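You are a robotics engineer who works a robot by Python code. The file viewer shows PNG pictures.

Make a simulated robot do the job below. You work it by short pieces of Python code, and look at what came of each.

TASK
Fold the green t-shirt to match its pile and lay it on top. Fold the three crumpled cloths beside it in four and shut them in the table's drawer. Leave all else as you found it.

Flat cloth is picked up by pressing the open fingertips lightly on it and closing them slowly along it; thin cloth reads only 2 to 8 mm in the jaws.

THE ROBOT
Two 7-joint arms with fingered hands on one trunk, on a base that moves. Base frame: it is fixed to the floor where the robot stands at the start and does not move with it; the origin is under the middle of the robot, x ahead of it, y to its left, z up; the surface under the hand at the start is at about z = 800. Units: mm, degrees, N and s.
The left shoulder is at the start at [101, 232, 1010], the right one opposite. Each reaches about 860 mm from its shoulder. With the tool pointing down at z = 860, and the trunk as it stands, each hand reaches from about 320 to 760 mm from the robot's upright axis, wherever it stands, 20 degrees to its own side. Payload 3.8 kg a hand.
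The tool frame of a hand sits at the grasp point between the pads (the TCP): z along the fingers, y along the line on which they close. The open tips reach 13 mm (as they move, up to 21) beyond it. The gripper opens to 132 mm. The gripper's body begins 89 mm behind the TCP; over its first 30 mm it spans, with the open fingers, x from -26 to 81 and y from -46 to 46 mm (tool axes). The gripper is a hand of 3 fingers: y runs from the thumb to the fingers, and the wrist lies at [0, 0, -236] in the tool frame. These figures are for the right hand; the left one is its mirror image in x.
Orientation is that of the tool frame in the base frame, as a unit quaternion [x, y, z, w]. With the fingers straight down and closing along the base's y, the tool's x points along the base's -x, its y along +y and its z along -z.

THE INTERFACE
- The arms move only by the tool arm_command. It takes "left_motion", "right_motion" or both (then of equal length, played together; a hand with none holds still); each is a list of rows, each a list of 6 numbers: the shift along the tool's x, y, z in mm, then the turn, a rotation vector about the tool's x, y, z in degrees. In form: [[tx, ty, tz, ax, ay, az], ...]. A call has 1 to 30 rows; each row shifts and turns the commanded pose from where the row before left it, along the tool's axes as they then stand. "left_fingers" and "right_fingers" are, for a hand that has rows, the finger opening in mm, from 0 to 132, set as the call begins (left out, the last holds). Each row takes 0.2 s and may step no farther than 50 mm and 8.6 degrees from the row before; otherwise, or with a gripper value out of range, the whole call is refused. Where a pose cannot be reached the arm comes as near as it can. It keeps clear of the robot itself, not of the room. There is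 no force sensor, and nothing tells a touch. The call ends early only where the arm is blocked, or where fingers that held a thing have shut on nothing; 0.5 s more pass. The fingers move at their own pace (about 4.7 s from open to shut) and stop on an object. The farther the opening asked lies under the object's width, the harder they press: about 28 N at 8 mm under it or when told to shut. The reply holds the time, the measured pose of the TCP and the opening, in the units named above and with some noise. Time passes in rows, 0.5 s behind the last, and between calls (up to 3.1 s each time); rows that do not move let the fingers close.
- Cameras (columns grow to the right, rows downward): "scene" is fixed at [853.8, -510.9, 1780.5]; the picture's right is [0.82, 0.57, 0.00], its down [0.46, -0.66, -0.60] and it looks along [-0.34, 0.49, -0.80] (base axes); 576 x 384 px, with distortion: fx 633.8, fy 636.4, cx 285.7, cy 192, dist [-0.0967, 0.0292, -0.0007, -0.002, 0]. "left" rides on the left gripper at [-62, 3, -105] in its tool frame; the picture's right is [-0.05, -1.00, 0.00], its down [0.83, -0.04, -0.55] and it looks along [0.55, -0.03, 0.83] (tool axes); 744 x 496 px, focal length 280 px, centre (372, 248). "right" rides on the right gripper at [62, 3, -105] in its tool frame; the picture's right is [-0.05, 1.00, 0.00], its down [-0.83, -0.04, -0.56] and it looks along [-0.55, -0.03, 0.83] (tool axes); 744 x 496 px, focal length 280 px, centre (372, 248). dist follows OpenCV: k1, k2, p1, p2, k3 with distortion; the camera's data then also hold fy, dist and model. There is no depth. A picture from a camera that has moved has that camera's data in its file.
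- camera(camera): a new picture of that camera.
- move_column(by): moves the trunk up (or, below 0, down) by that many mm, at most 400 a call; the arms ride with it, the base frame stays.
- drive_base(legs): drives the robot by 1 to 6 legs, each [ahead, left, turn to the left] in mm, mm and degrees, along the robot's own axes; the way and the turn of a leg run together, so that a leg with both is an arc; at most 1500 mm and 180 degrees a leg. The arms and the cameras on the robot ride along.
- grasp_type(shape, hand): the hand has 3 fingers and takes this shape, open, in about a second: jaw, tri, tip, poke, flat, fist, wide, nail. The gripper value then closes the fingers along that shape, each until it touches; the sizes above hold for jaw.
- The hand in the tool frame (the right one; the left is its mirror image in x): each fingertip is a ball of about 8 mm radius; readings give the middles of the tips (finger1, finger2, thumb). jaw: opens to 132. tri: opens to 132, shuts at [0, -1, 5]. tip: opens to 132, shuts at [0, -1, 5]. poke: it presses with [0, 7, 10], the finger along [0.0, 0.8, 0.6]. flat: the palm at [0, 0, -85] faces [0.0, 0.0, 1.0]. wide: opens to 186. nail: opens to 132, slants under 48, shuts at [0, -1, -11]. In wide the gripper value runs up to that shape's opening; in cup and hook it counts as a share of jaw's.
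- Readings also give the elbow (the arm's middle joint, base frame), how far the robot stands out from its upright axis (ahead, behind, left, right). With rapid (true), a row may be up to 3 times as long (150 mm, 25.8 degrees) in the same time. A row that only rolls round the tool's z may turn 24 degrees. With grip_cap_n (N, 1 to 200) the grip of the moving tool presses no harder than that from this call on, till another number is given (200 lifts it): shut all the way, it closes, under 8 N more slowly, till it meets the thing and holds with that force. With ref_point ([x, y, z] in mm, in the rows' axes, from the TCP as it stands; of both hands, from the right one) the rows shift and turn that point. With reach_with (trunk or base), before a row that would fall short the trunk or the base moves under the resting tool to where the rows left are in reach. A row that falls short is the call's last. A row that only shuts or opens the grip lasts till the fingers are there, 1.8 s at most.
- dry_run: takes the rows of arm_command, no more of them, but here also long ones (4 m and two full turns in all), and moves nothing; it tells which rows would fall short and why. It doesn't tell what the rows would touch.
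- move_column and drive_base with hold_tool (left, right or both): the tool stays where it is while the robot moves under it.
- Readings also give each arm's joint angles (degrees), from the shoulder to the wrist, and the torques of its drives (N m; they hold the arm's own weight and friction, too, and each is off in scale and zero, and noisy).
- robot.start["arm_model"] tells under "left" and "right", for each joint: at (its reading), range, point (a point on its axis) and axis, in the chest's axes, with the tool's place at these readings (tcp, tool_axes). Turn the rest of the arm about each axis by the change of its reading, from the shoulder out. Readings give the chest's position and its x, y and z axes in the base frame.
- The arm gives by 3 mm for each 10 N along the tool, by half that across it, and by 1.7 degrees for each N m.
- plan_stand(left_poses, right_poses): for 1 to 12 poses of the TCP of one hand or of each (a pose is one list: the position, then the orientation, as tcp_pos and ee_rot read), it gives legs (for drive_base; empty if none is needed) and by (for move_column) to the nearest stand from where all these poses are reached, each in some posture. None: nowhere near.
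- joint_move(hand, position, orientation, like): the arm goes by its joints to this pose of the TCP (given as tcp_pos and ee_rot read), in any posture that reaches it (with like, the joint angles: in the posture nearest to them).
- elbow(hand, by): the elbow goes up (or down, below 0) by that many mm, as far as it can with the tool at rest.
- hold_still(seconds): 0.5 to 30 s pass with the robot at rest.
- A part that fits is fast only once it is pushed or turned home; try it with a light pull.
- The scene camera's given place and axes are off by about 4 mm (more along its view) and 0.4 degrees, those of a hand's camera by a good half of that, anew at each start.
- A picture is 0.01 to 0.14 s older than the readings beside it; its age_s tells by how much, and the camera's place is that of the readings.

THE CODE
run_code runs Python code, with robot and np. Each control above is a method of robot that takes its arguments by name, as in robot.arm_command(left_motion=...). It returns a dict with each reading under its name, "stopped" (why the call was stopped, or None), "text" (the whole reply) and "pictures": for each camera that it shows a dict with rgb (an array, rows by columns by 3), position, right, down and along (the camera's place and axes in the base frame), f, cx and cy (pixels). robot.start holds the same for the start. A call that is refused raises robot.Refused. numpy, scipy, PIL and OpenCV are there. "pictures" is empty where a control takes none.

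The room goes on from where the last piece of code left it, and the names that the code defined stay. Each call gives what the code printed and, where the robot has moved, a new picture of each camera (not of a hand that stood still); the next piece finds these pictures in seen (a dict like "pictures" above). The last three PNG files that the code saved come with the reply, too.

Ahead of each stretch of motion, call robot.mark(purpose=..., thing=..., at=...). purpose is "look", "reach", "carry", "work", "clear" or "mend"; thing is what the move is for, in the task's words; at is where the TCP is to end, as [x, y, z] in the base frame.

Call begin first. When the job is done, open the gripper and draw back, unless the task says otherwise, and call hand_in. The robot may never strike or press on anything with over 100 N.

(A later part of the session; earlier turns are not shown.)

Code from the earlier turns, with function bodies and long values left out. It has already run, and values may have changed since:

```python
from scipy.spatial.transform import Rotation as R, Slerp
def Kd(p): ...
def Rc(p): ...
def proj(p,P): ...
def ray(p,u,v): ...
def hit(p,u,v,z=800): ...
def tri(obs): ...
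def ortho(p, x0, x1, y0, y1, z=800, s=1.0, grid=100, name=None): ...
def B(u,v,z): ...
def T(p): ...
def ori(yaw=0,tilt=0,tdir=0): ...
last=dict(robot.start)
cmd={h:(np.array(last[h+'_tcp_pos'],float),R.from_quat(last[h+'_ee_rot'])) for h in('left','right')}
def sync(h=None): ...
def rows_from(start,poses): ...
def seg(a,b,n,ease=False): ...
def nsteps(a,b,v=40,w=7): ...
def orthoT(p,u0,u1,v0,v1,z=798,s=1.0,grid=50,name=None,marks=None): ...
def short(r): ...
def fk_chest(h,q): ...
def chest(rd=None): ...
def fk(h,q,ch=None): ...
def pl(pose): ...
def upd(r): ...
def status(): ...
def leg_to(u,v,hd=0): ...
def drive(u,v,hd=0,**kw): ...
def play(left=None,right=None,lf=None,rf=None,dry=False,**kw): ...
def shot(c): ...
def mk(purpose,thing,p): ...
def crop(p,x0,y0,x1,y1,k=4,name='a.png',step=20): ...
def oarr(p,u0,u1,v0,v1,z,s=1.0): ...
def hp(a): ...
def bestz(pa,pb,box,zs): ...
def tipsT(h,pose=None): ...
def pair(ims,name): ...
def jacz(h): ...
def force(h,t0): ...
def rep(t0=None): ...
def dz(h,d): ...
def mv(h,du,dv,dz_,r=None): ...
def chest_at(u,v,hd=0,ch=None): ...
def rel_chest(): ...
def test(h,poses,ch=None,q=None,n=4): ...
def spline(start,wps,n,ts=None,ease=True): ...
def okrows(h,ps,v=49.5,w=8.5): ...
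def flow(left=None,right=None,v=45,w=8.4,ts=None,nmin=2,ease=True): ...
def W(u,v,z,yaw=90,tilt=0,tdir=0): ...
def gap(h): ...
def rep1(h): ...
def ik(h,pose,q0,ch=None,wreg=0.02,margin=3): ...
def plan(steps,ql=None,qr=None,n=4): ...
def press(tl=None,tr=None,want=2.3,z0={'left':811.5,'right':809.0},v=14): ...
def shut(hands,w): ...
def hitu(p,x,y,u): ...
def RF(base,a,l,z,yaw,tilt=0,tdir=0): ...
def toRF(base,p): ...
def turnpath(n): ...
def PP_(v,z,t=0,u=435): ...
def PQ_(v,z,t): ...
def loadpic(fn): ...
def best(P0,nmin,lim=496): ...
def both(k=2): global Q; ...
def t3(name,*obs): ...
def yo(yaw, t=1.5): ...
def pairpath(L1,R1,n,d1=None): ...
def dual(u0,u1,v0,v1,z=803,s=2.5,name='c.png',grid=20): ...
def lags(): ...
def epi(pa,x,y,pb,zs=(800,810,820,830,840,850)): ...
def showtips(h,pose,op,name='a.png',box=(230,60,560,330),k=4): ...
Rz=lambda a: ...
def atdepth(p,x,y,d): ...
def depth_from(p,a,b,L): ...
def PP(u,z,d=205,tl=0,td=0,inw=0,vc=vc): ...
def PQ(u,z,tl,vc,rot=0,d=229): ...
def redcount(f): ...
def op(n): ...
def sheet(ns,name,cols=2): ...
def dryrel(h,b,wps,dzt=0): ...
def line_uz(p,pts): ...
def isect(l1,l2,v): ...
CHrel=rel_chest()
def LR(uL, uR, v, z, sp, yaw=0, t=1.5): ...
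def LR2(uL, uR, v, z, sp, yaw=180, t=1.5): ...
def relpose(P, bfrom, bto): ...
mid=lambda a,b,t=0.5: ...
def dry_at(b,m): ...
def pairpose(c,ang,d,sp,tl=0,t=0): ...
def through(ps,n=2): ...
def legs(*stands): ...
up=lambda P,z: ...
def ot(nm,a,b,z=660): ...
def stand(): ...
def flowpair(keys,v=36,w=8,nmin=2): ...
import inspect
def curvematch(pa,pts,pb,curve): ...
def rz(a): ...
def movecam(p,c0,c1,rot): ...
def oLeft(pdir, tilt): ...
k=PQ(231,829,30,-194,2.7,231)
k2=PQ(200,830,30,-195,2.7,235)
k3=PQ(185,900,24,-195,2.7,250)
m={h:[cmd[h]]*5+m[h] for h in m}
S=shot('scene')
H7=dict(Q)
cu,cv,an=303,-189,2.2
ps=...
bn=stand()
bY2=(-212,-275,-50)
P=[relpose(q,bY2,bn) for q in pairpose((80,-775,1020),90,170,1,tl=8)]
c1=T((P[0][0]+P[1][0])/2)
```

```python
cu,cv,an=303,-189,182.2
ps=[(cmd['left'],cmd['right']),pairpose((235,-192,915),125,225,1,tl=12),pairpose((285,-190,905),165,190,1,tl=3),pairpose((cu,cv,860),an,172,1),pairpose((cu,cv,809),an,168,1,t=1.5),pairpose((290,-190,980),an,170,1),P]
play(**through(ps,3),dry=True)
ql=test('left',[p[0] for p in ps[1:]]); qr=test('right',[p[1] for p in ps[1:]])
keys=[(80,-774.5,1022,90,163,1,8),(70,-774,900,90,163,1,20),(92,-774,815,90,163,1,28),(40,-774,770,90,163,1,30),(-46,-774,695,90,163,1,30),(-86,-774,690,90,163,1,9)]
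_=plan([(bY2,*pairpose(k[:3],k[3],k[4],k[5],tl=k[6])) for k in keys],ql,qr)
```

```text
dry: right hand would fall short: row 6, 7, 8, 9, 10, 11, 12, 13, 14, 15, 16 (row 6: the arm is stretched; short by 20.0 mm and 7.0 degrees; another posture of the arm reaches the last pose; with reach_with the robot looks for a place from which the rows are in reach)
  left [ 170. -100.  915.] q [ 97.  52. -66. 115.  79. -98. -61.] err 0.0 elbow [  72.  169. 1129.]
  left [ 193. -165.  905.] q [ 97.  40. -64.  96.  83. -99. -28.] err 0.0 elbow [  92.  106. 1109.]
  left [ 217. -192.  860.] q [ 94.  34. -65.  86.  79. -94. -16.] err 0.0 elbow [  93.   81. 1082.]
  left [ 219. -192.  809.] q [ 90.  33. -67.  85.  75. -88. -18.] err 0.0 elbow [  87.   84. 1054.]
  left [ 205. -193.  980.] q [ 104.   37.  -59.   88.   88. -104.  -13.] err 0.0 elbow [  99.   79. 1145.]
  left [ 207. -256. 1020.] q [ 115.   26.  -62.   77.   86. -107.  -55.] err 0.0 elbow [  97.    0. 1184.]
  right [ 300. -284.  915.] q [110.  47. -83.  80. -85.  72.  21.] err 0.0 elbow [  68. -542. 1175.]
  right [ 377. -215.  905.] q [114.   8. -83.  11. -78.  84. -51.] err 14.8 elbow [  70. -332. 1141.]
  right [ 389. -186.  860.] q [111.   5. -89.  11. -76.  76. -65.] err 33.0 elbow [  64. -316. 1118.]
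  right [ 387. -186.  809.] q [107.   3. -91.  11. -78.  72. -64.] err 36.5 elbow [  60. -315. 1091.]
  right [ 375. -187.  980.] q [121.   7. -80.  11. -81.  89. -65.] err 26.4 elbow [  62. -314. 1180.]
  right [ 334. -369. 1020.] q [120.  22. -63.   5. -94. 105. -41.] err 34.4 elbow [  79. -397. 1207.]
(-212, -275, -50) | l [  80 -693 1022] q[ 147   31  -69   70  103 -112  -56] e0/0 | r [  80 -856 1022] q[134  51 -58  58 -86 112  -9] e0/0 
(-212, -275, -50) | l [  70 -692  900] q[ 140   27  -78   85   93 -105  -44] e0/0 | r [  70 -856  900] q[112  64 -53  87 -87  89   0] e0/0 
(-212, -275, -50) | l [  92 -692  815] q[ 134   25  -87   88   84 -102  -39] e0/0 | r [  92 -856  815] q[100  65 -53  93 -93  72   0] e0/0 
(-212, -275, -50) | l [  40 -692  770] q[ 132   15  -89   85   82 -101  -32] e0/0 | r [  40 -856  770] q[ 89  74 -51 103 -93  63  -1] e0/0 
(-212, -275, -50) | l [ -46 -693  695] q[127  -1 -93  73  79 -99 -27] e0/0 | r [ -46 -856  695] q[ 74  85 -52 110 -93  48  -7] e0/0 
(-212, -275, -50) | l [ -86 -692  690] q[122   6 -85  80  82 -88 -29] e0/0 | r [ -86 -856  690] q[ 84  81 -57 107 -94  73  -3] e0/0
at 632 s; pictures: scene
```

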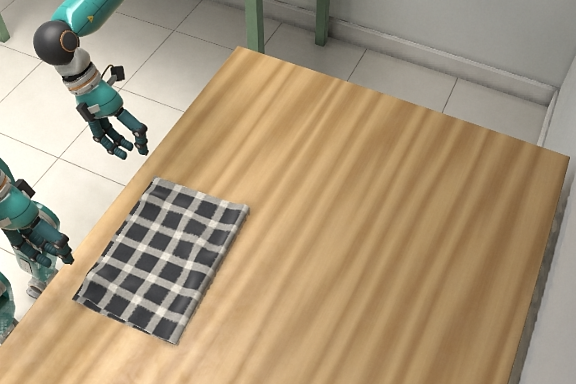

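```python
x,y,hd=last['robot x, y, heading']; Z=R.from_euler('z',hd,degrees=True)
cc,cr=chest(last) if 'chest' in globals() and len(inspect.signature(chest).parameters) else chest()
CHlow=CHrel
CHhigh=(Z.inv().apply(np.array(cc)-[x,y,0]),Z.inv()*R.from_matrix(cr)); CHrel=CHhigh
print(np.round(CHrel[0]))
for b1 in [(-220,-215,-2),(-225,-190,5)]:
    bY2=(-212,-275,-50)
    st=[(b1,*pairpose((285,-190,905),165,190,1,tl=3)),(b1,*pairpose((cu,cv,809),an,168,1,t=1.5)),(b1,*pairpose((290,-190,960),an,170,1))]
    st+=[(bY2,*pairpose(k[:3],k[3],k[4],k[5],tl=k[6])) for k in [(70,-774.5,1005,90,163,1,15),(70,-774,900,90,163,1,20),(92,-774,815,90,163,1,28),(40,-774,770,90,163,1,30),(-46,-774,695,90,163,1,30),(-86,-774,690,90,163,1,9)]]
    _=plan(st); print()
```

```text
[ 2.20e+01 -1.00e+00  1.13e+03]
(-220, -215, -2) | l [ 193 -165  905] q[  94   45  -62  115   85 -101  -14] e0/0 | r [ 377 -215  905] q[112  24 -81  52 -81  84 -26] e0/0 
(-220, -215, -2) | l [ 219 -192  809] q[ 85  40 -67 105  73 -91  -4] e0/0 | r [ 387 -186  809] q[107  -1 -85  13 -84  82 -59] e0/0 
(-220, -215, -2) | l [ 205 -193  960] q[  99   42  -57  109   90 -104    2] e0/0 | r [ 375 -187  960] q[119  16 -80  39 -79  92 -46] e0/0 
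(-212, -275, -50) | l [  70 -693 1005] q[ 116   22  -66   78   82 -108  -51] e0/0 | r [  70 -856 1005] q[111  57 -76  74 -77  80  -8] e0/0 
(-212, -275, -50) | l [  70 -692  900] q[ 109   19  -75   80   73 -102  -47] e0/0 | r [  70 -856  900] q[100  59 -77  81 -83  64  -7] e0/0 
(-212, -275, -50) | l [  92 -692  815] q[103  14 -84  76  64 -97 -45] e0/0 | r [  92 -856  815] q[ 90  55 -78  79 -88  48  -9] e0/0 
(-212, -275, -50) | l [  40 -692  770] q[101   4 -88  69  61 -96 -41] e0/0 | r [  40 -856  770] q[ 83  62 -78  86 -90  40 -10] e0/0 
(-212, -275, -50) | l [ -46 -693  695] q[ 94 -15 -93  47  58 -91 -41] e0/0 | r [ -46 -856  695] q[ 71  68 -80  89 -90  30 -17] e0/0 
(-212, -275, -50) | l [ -86 -692  690] q[ 91  -6 -83  58  63 -82 -43] e0/0 | r [ -86 -856  690] q[ 80  65 -86  87 -94  51  -9] e0/0 

(-225, -190, 5) | l [ 193 -165  905] q[  98   32  -63  104   82 -102  -19] e0/0 | r [ 377 -215  905] q[109  40 -83  67 -80  82 -20] e0/0 
(-225, -190, 5) | l [ 219 -192  809] q[ 89  27 -68  94  72 -91 -10] e0/0 | r [ 387 -186  809] q[104  26 -87  50 -84  79 -42] e0/0 
(-225, -190, 5) | l [ 205 -193  960] q[ 102   29  -58   98   86 -105   -4] e0/0 | r [ 375 -187  960] q[116  34 -82  59 -78  90 -38] e0/0 
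(-212, -275, -50) | l [  70 -693 1005] q[ 115   22  -65   78   81 -109  -52] e0/0 | r [  70 -856 1005] q[112  57 -78  74 -76  79  -8] e0/0 
(-212, -275, -50) | l [  70 -692  900] q[ 108   18  -74   80   72 -103  -47] e0/0 | r [  70 -856  900] q[101  59 -79  81 -82  63  -7] e0/0 
(-212, -275, -50) | l [  92 -692  815] q[102  14 -83  76  63 -98 -45] e0/0 | r [  92 -856  815] q[ 91  55 -80  79 -86  47  -9] e0/0 
(-212, -275, -50) | l [  40 -692  770] q[100   4 -87  69  60 -97 -41] e0/0 | r [  40 -856  770] q[ 84  62 -81  86 -89  39 -10] e0/0 
(-212, -275, -50) | l [ -46 -693  695] q[ 94 -15 -92  47  56 -91 -41] e0/0 | r [ -46 -856  695] q[ 73  68 -82  89 -89  29 -17] e0/0 
(-212, -275, -50) | l [ -86 -692  690] q[ 90  -6 -82  58  62 -83 -44] e0/0 | r [ -86 -856  690] q[ 81  65 -89  87 -93  50  -9] e0/0
at 632 s; pictures: none, as the robot has not moved
```

```python
bn=stand(); b1=(-217,-198,3)
Pp=[relpose(q,b1,bn) for q in pairpose((302,-190,885),182,178,1)]
c=T((Pp[0][0]+Pp[1][0])/2); print(np.round(c))
pm=pairpose(((c[0]+185)/2,(c[1]-195)/2,900),133,220,1,tl=11)
m=flow([pm[0],Pp[0]],[pm[1],Pp[1]],v=40,w=8.3); print(len(m['left']))
if play(**m,dry=True):
    mk('reach','dark cloth, middle line',B(303,-189,809))
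    play(**m,lf=54,rf=54)
    r=drive(*b1); print(r['stopped'])
status()
both(); dual(160,460,-380,0,z=805,s=2.2,name='b.png')
```

```text
[ 221. -232.  885.]
14
dry: every row is in reach
None
t 636.9 base uv [-214.2 -195.8] hd 3.0 chest [-195. -197. 1129.] travel [-426.0, 56.0]
left tcpT [ 213.5 -192.   884.4] cmd [ 213.5 -192.   884.4] w 53.6 q [ 97.  32. -66. 101.  82. -97.  -4.]
right tcpT [ 391.9 -184.5  884.2] cmd [ 391.9 -184.5  884.2] w 54.1 q [111.  26. -85.  51. -80.  84. -42.]
at 637 s; pictures: scene, right, left, b.png
```

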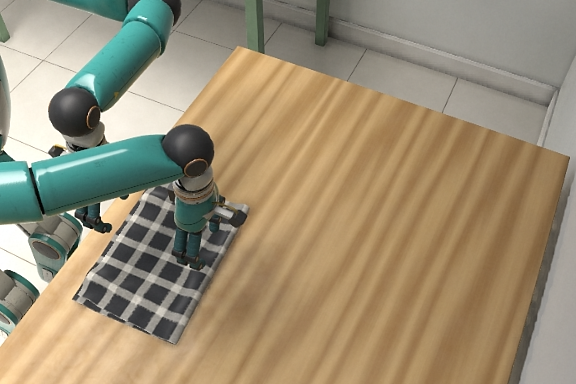

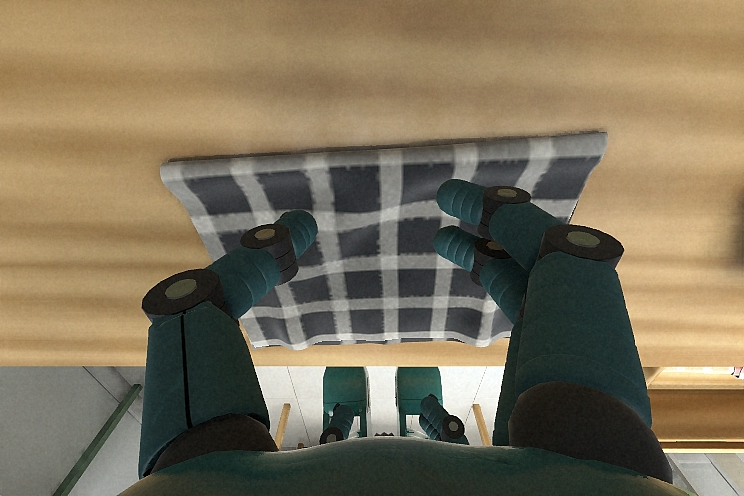

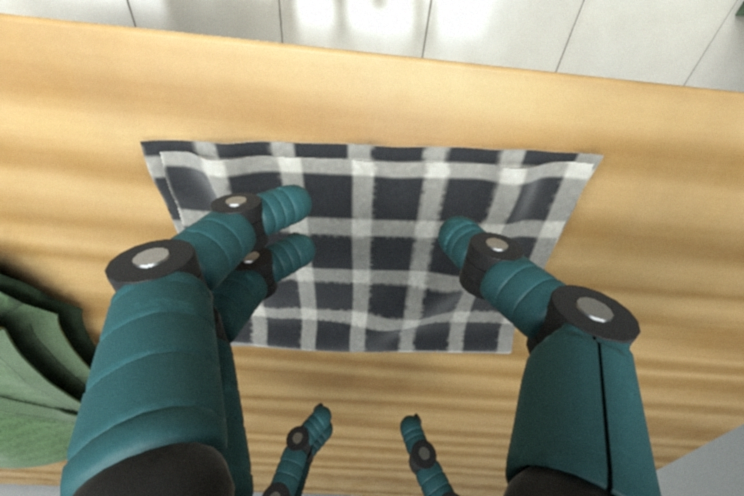

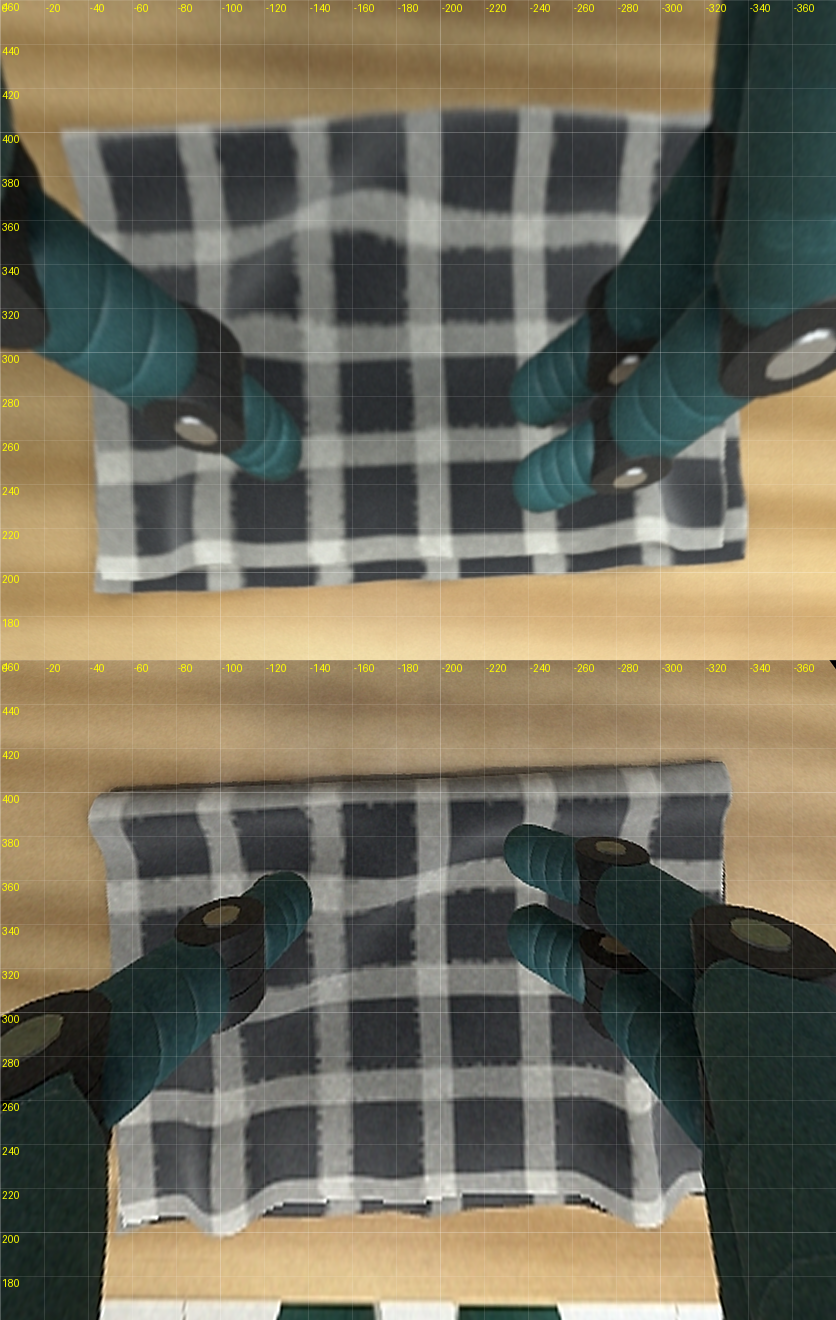

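```python
cu,cv,an,d=306,-187.7,181.2,170
PL,PR=pairpose((cu,cv,810),an,d,1,t=1.5)
print(np.round(T(PL[0]),1),np.round(T(PR[0]),1))
m=flow([up(PL,850),up(PL,820)],[up(PR,850),up(PR,820)],v=28)
m['left']+=seg(m['left'][-1],up(PL,810.5),3); m['right']+=seg(m['right'][-1],up(PR,810.5),3)
if play(**m,dry=True):
    play(**m); lags()
both()
pair([crop(Q['left'],240,130,540,330,k=3,name=None),crop(Q['right'],240,130,540,330,k=3,name=None)],'k1.png')
```

```text
[ 221.  -189.5  810. ] [ 391.  -185.9  810. ]
dry: every row is in reach
left lag 2.0 [ 220.6 -189.4  812.5] [[-12.2, 35.2, 5.4], [12.2, 34.1, 4.8], [0.0, -35.8, 4.4]] 53.7
right lag 1.2 [ 390.7 -186.2  811.7] [[11.4, 34.9, 4.8], [-11.7, 35.1, 5.1], [-0.4, -35.3, 4.1]] 53.9
at 638 s; pictures: scene, right, left, k1.png
```

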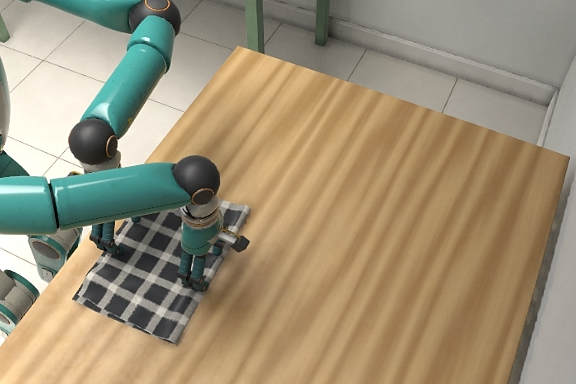

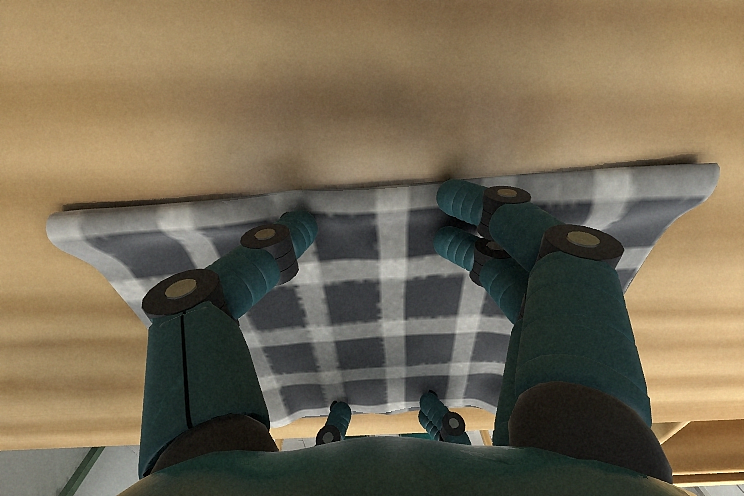

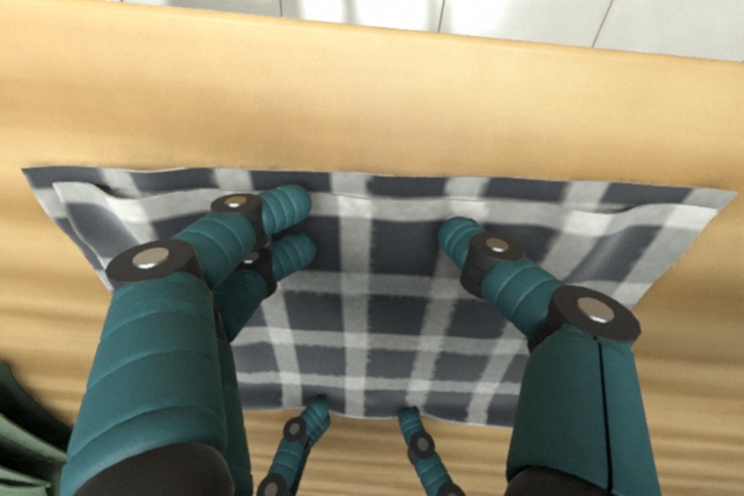

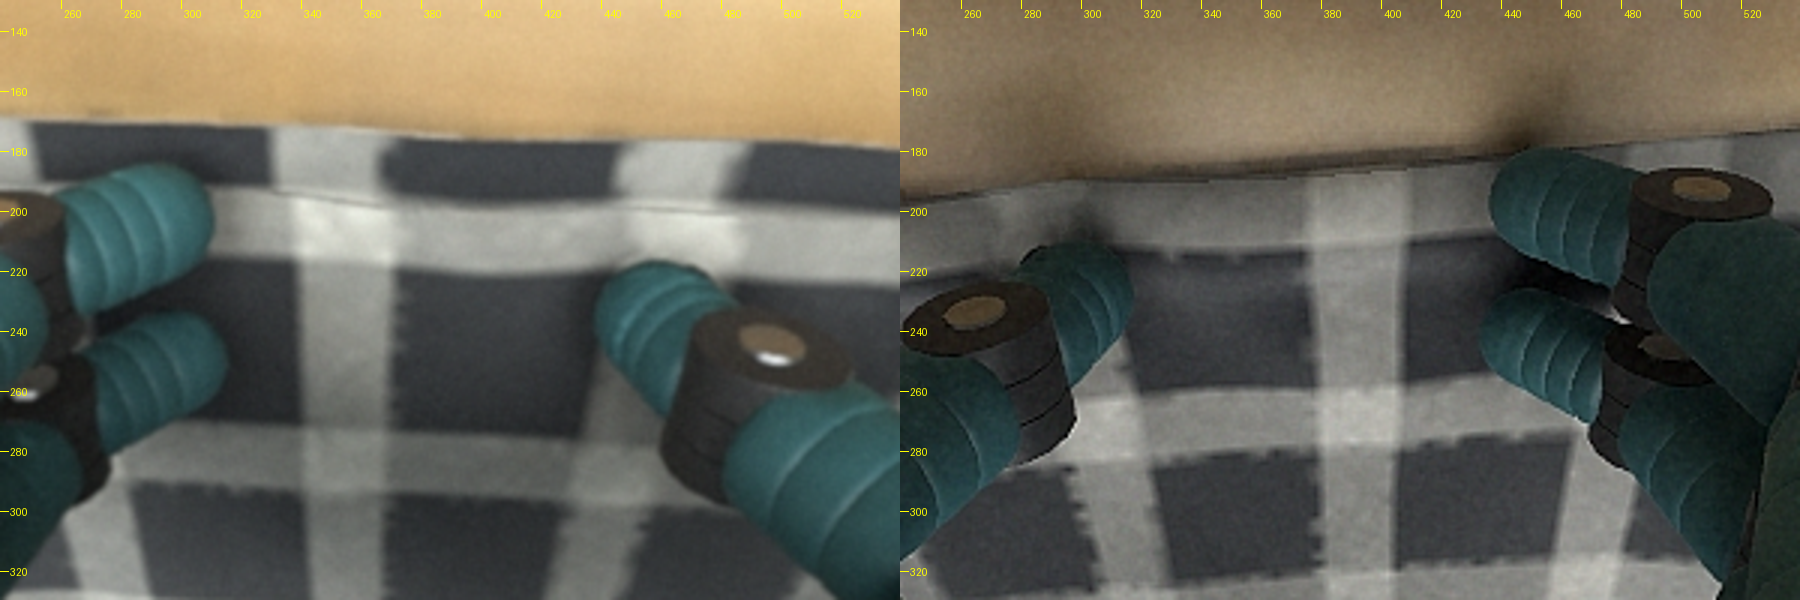

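```python
play(left=[dz('left',-0.8)],right=[dz('right',-1.5)]); lags()
mk('work','dark cloth, second fold',B(290,-190,965))
shut(['left','right'],54)
both()
pair([crop(Q['left'],240,130,540,330,k=3,name=None),crop(Q['right'],240,130,540,330,k=3,name=None)],'k1.png')
```

```text
left lag 2.5 [ 220.5 -189.6  812.2] [[-12.2, 35.2, 5.4], [12.2, 34.1, 4.8], [0.0, -35.8, 4.4]] 54.1
right lag 2.7 [ 390.6 -185.7  811.7] [[11.4, 34.9, 4.8], [-11.7, 35.1, 5.1], [-0.1, -34.9, 4.4]] 52.9
left gap 16.5 [[-12.6, -0.5, 3.3], [12.3, 2.7, 5.0], [0.0, -15.4, 0.8]] w 7.0
right gap 14.8 [[12.6, 2.1, 5.7], [-12.0, 2.4, 4.0], [-0.1, -12.6, 3.3]] w 0.0
at 644 s; pictures: scene, right, left, k1.png
```

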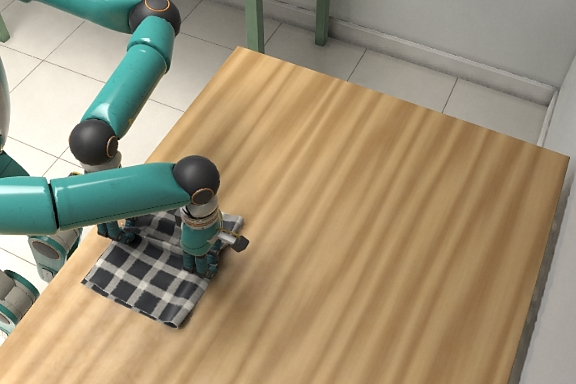

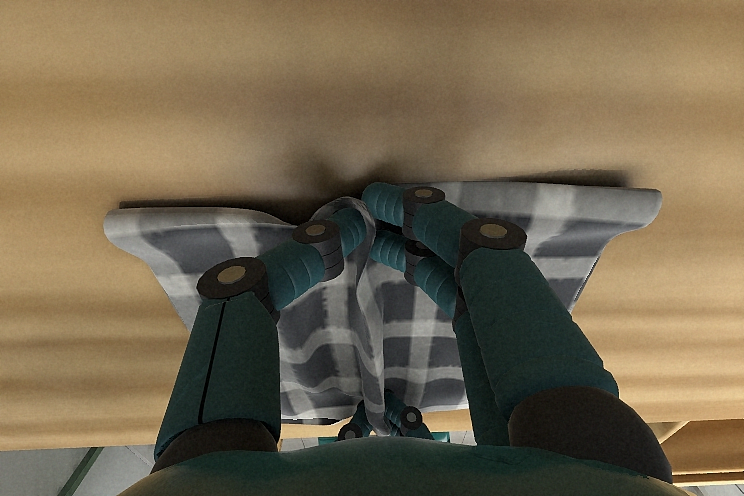

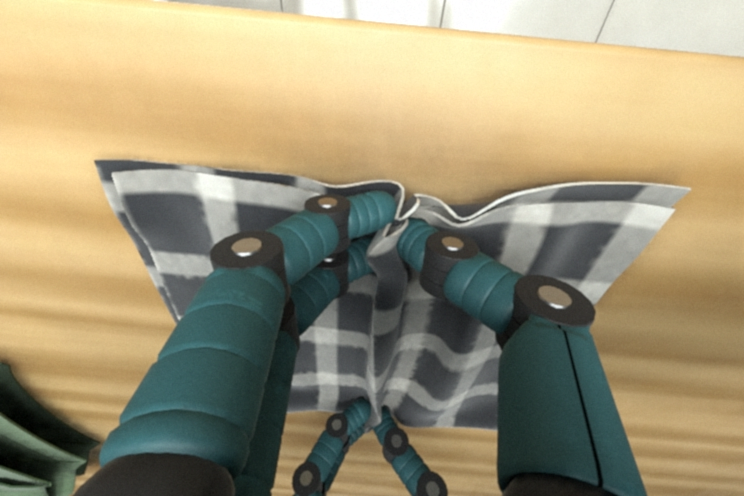

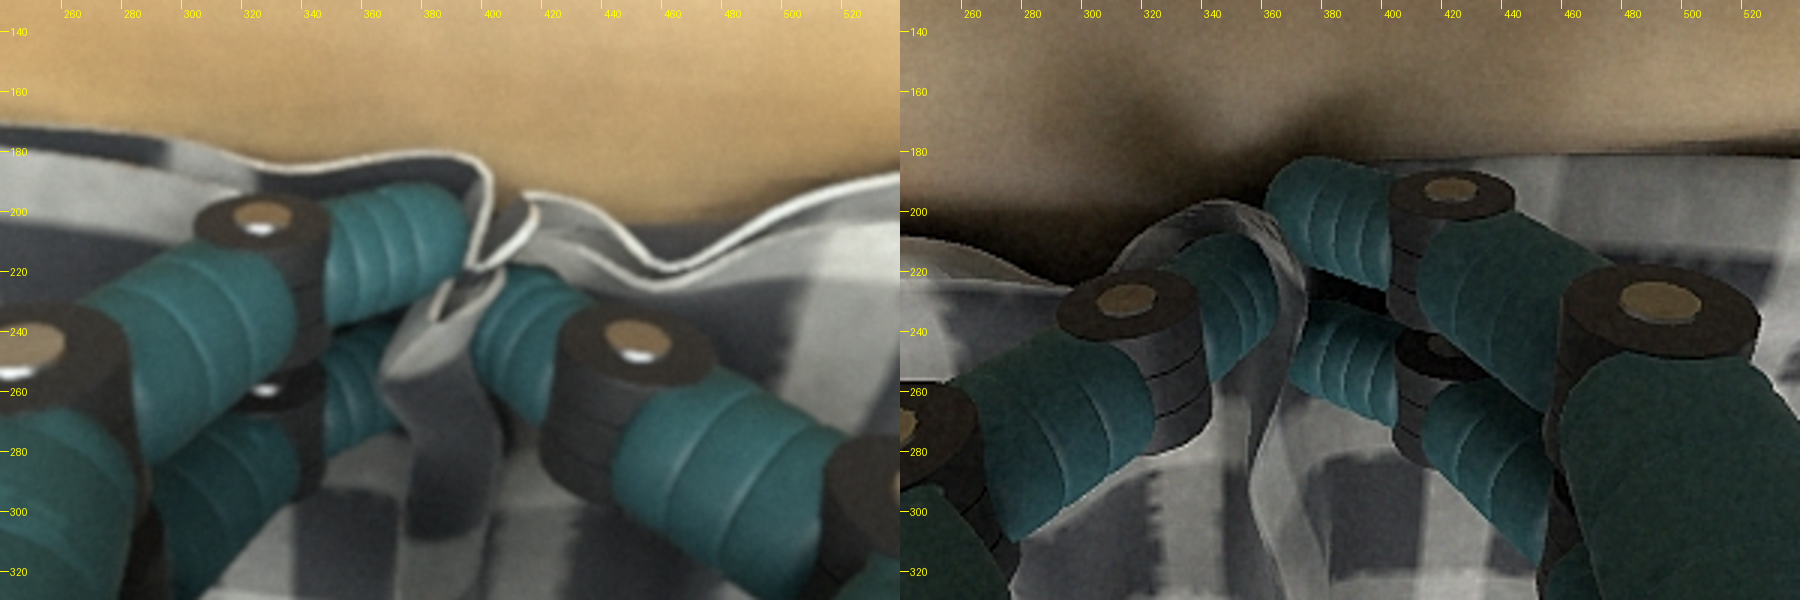

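```python
m=flowpair([(cu,cv,809.4,an,170,1,-1.5),(cu,cv,860,an,169,1,-1),(302,-188,925,an,168,1,0),(290,-190,968,an,168,1,0)],v=24)
if play(**m,dry=True): play(**m); lags()
status()
```

```text
dry: every row is in reach
left lag 0.1 [ 205.2 -192.4  968.1] [[-12.6, -0.5, 3.3], [12.3, 2.7, 5.0], [-0.1, -15.2, 1.9]] 6.5
right lag 0.4 [ 373.2 -188.   968.4] [[12.6, 2.1, 5.7], [-12.0, 2.4, 4.0], [-0.2, -11.6, 3.6]] 0.0
t 646.3 base uv [-213.8 -195.7] hd 3.0 chest [-195. -197. 1128.] travel [-426.0, 56.0]
left tcpT [ 205.2 -192.4  968.1] cmd [ 206.  -191.8  968. ] w 6.5 q [ 107.   35.  -63.  102.   92. -100.   -2.]
right tcpT [ 373.2 -188.   968.4] cmd [ 374.  -188.2  968. ] w 0.0 q [118.  31. -82.  57. -77.  91. -37.]
at 646 s; pictures: scene, right, left
```

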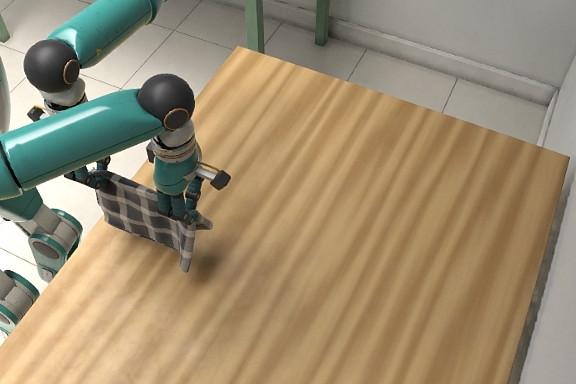

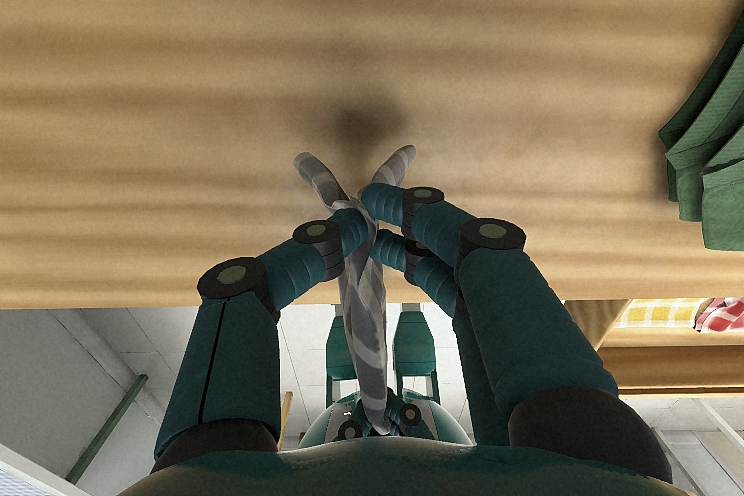

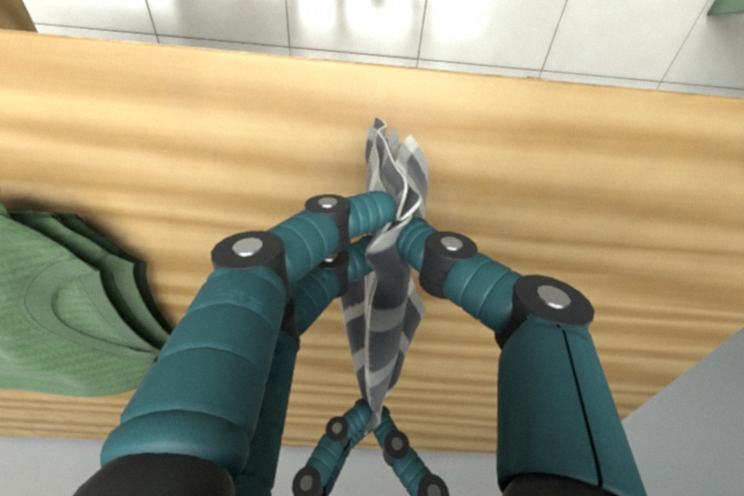

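```python
bn=stand(); bY2=(-212,-275,-50)
ang1=90+bn[2]-bY2[2]
for tl,sp in((8,1),(15,6),(20,6)):
    P=[relpose(q,bY2,bn) for q in pairpose((75,-775,1018),90,165,sp,tl=tl)]
    c1=T((P[0][0]+P[1][0])/2); print(np.round(c1),ang1)
    m=flowpair([(290,-190,968,an,168,1,0),(c1[0],c1[1],1018,ang1,165,sp,tl)],v=30,w=6)
    play(**m,dry=True); test('left',[m['left'][-1]]); test('right',[m['right'][-1]])
```

```text
[ 358. -267. 1018.] 143.0
dry: every row is in reach
  left [ 292. -218. 1018.] q [ 117.   26.  -66.   76.   89. -104.  -55.] err 0.0 elbow [ 157.   30. 1194.]
  right [ 424. -317. 1018.] q [117.  50. -81.  62. -75.  88. -12.] err 0.0 elbow [ 165. -517. 1218.]
[ 358. -267. 1018.] 143.0
dry: every row is in reach
  left [ 292. -218. 1018.] q [ 119.   27.  -69.   83.   84. -103.  -49.] err 0.0 elbow [ 156.   33. 1202.]
  right [ 424. -317. 1018.] q [114.  54. -77.  65. -71.  83. -13.] err 0.0 elbow [ 158. -543. 1207.]
[ 358. -267. 1018.] 143.0
dry: every row is in reach
  left [ 292. -218. 1018.] q [ 120.   25.  -71.   83.   82. -104.  -47.] err 0.0 elbow [ 154.   21. 1208.]
  right [ 424. -317. 1018.] q [111.  58. -75.  70. -71.  78. -12.] err 0.0 elbow [ 150. -565. 1203.]
at 650 s; pictures: scene
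```

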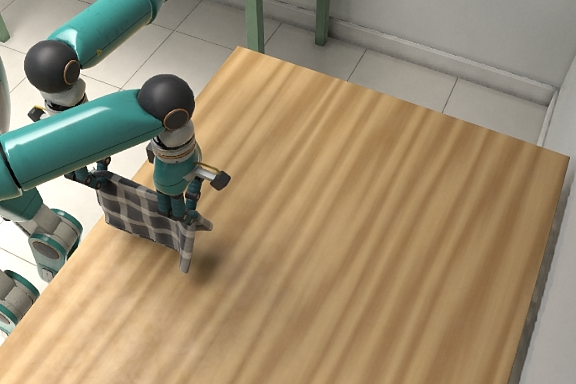

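```python
both()
crop(Q['right'],540,270,744,440,k=5,name='a.png',step=10)
for x,y,z in[(565,300,748),(596,390,762),(617,392,762),(612,328,655),(695,325,660),(700,299,800),(300,304,800)]:
    print((x,y,z),np.round(T(hit(Q['right'],x,y,z))))
```

```text
(565, 300, 748) [  99. -496.  748.]
(596, 390, 762) [-157. -646.  762.]
(617, 392, 762) [-167. -694.  762.]
(612, 328, 655) [ -92. -725.  655.]
(695, 325, 660) [ -82. -900.  660.]
(700, 299, 800) [ 149. -632.  800.]
(300, 304, 800) [158. -85. 800.]
at 653 s; pictures: a.png
```

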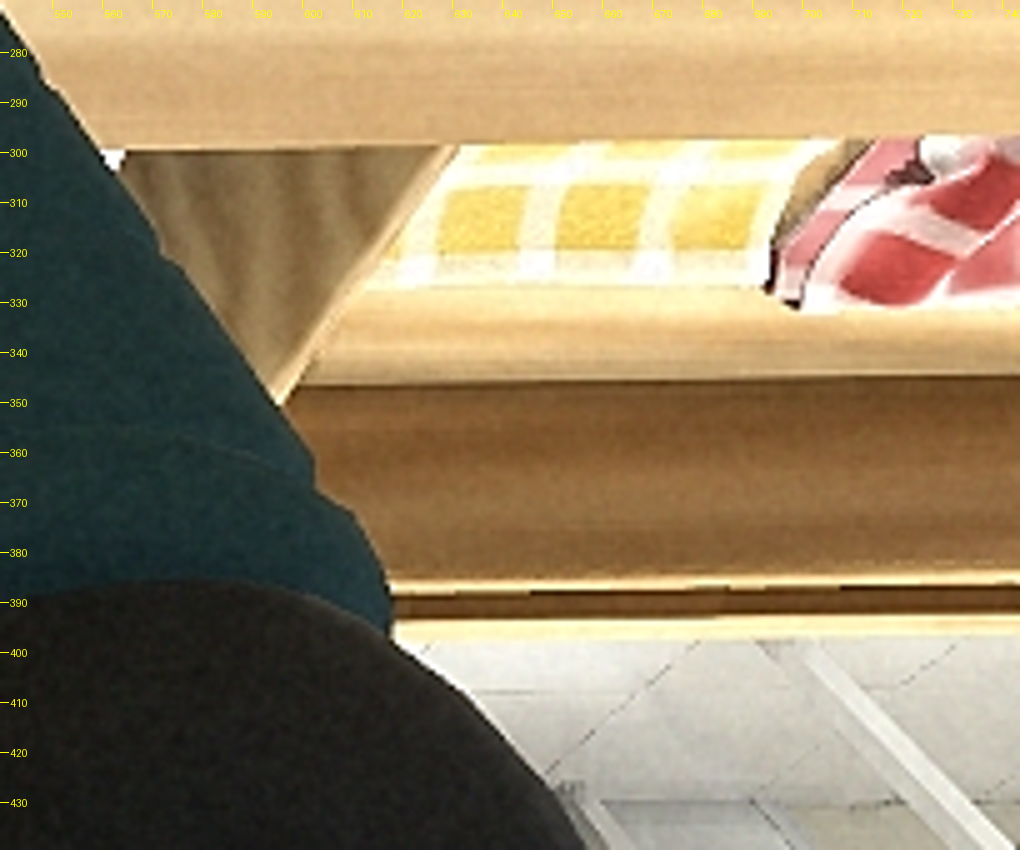

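```python
print(np.round(T(hit(Q['right'],630,299,748))),np.round(T(hit(Q['right'],595,349,748))))
P=[relpose(q,bY2,bn) for q in pairpose((70,-775,1020),90,165,1,tl=8)]
c1=T((P[0][0]+P[1][0])/2)
m=flowpair([(290,-190,968,an,168,1,0),(c1[0],c1[1],1020,ang1,165,1,8)],v=30,w=6)
mk('carry','dark cloth',B(-60,-775,695))
r=play(**m)
if not r['stopped']:
    r=drive(*bY2); print(r['stopped'])
status(); print(gap('left'),gap('right'))
```

```text
[  98. -602.  748.] [ -35. -601.  748.]
None
t 658.6 base uv [-216.5 -277.9] hd -50.2 chest [-202. -294. 1129.] travel [-426.0, 56.0]
left tcpT [  67.2 -696.8 1019.5] cmd [  67.2 -696.8 1019.5] w 6.0 q [ 119.   26.  -68.   76.   91. -103.  -54.]
right tcpT [  67.3 -861.9 1020.5] cmd [  67.3 -861.9 1020.5] w 0.0 q [117.  51. -80.  63. -75.  88. -12.]
13.7 13.2
at 659 s; pictures: scene, right, left
```

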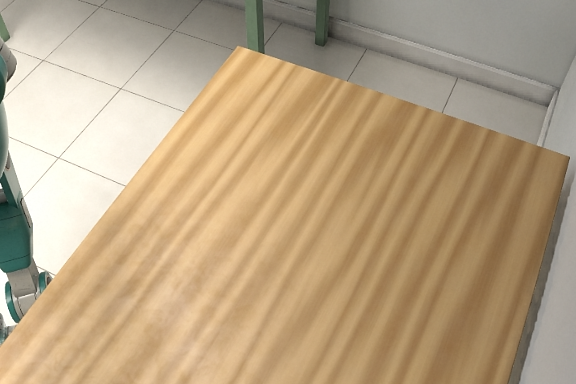

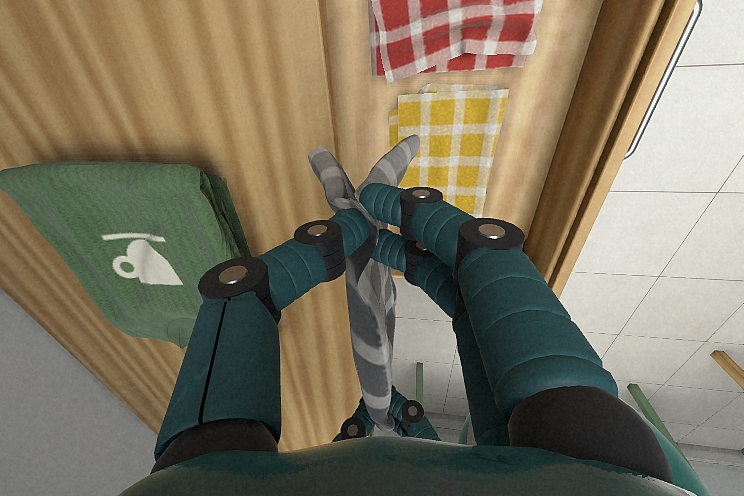

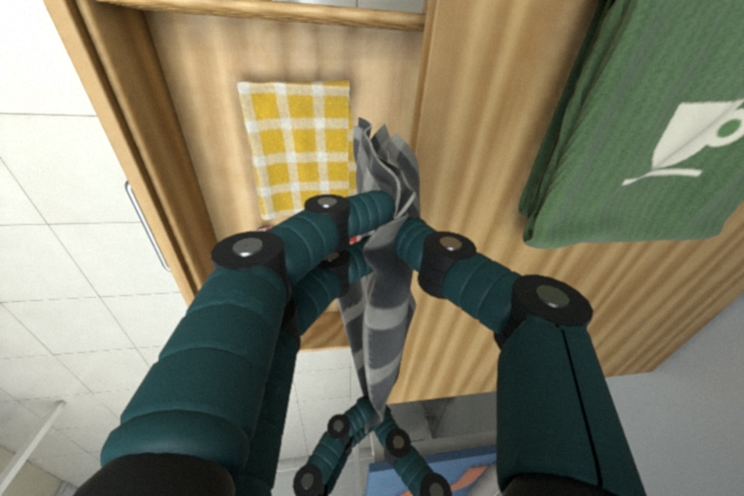

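```python
both(); J0=dict(Q)
dual(-220,240,-1170,-560,z=660,s=1.5,name='a.png')
Lq,Rq=Q['left'],Q['right']
print('table edge',[np.round(T(hit(Lq,x,y,799))) for x,y in((436,20),(420,125))],[np.round(T(hit(Rq,x,y,799))) for x,y in((320,20),(331,140))])
t3('yl near-left',(Lq,238,83),(Rq,483,215))
print('left wall top',np.round(T(hit(Lq,140,10,748))),np.round(T(hit(Lq,410,28,748))))
print('facade top',np.round(T(hit(Lq,60,20,762))),np.round(T(hit(Lq,180,290,762))),np.round(T(hit(Rq,690,10,762))),np.round(T(hit(Rq,560,285,762))))
```

```text
table edge [array([ 154., -604.,  799.]), array([ 152., -695.,  799.])] [array([ 140., -954.,  799.]), array([ 145., -847.,  799.])]
yl near-left [ -72.  -674.7  651.9] [[-2.0, -0.0], [-1.5, -0.1]]
left wall top [-121. -609.  748.] [ 142. -608.  748.]
facade top [-184. -621.  762.] [-188. -950.  762.] [-188. -941.  762.] [-180. -612.  762.]
at 660 s; pictures: a.png
```

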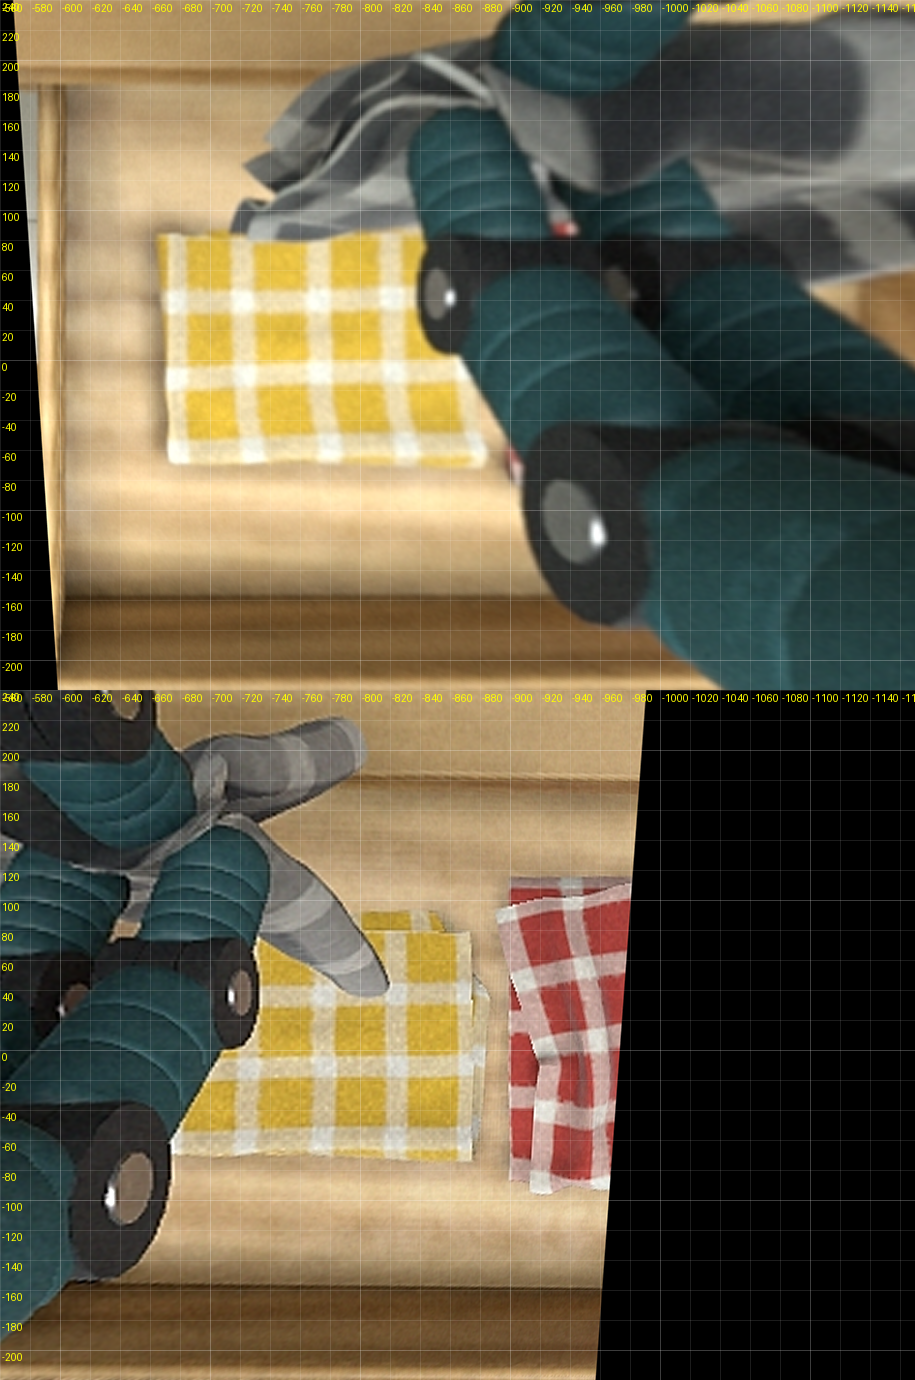

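```python
vc=-779; d=164
K1=[(67.3,-779.3,1020,90,165,1,8),(68,vc,900,90,d,1,18),(76,vc,845,90,d,1,25),(98,vc,813,90,d,1,30),(112,vc,799,90,d,1,31)]
K2=[(112,vc,799,90,d,1,31),(100,vc,787,90,d,1,31),(76,vc,777,90,d,1,30),(46,vc,766,90,d,1,30),(12,vc,746,90,d,1,30)]
K3=[(12,vc,746,90,d,1,30),(-22,vc,719,90,d,1,29),(-54,vc,691,90,d-2,1,27)]
K4=[(-54,vc,691,90,d-2,1,27),(-72,vc,689,90,d-2,1,17),(-94,vc,685,90,d-2,1,6)]
ps=[pairpose(k[:3],k[3],k[4],k[5],tl=k[6]) for k in K1+K2[1:]+K3[1:]+K4[1:]]
play(**through(ps,2),dry=True)
ql=test('left',[p[0] for p in ps[1:]])
```

```text
dry: every row is in reach
  left [  68. -697.  900.] q [111.  20. -79.  80.  79. -97. -47.] err 0.0 elbow [ 176. -456. 1147.]
  left [  76. -697.  845.] q [109.  16. -85.  77.  72. -95. -44.] err 0.0 elbow [ 160. -465. 1120.]
  left [  98. -697.  813.] q [107.  14. -90.  75.  67. -94. -44.] err 0.0 elbow [ 154. -466. 1104.]
  left [ 112. -697.  799.] q [105.  14. -92.  73.  66. -93. -44.] err 0.0 elbow [ 157. -464. 1096.]
  left [ 100. -697.  787.] q [104.  12. -92.  72.  65. -92. -43.] err 0.0 elbow [ 147. -467. 1088.]
  left [  76. -697.  777.] q [104.   9. -92.  71.  65. -92. -42.] err 0.0 elbow [ 133. -472. 1080.]
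  left [  46. -697.  766.] q [103.   5. -92.  68.  65. -93. -40.] err 0.0 elbow [ 111. -479. 1071.]
  left [  12. -697.  746.] q [102.  -1. -93.  63.  64. -92. -39.] err 0.0 elbow [  80. -484. 1055.]
  left [ -22. -697.  719.] q [ 99.  -7. -94.  56.  64. -90. -39.] err 0.0 elbow [  46. -484. 1037.]
  left [ -54. -698.  691.] q [ 96. -14. -95.  47.  63. -87. -40.] err 0.0 elbow [  12. -480. 1018.]
  left [ -72. -698.  689.] q [ 95.  -9. -91.  53.  65. -83. -41.] err 0.0 elbow [  39. -478. 1018.]
  left [ -94. -698.  685.] q [ 93.  -5. -86.  57.  68. -78. -44.] err 0.0 elbow [  61. -472. 1010.]
at 660 s; pictures: scene
```

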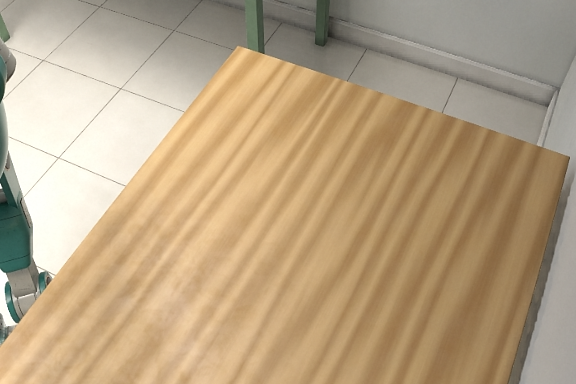

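```python
m=flowpair(K1,v=26,w=6)
r=play(**m); lags()
both(); J1=dict(Q)
pair([crop(Q['left'],200,40,520,300,k=3,name=None),crop(Q['right'],230,40,550,300,k=3,name=None)],'k2.png')
```

```text
left lag -0.3 [ 112.3 -697.7  798.7] [[-12.4, -0.2, 3.6], [11.5, 0.4, 5.5], [0.3, -15.4, 1.9]] 6.0
right lag -0.1 [ 111.4 -860.8  798.9] [[11.9, 0.8, 5.3], [-12.0, 2.4, 4.0], [-0.2, -11.6, 3.6]] 0.0
at 663 s; pictures: scene, right, left, k2.png
```

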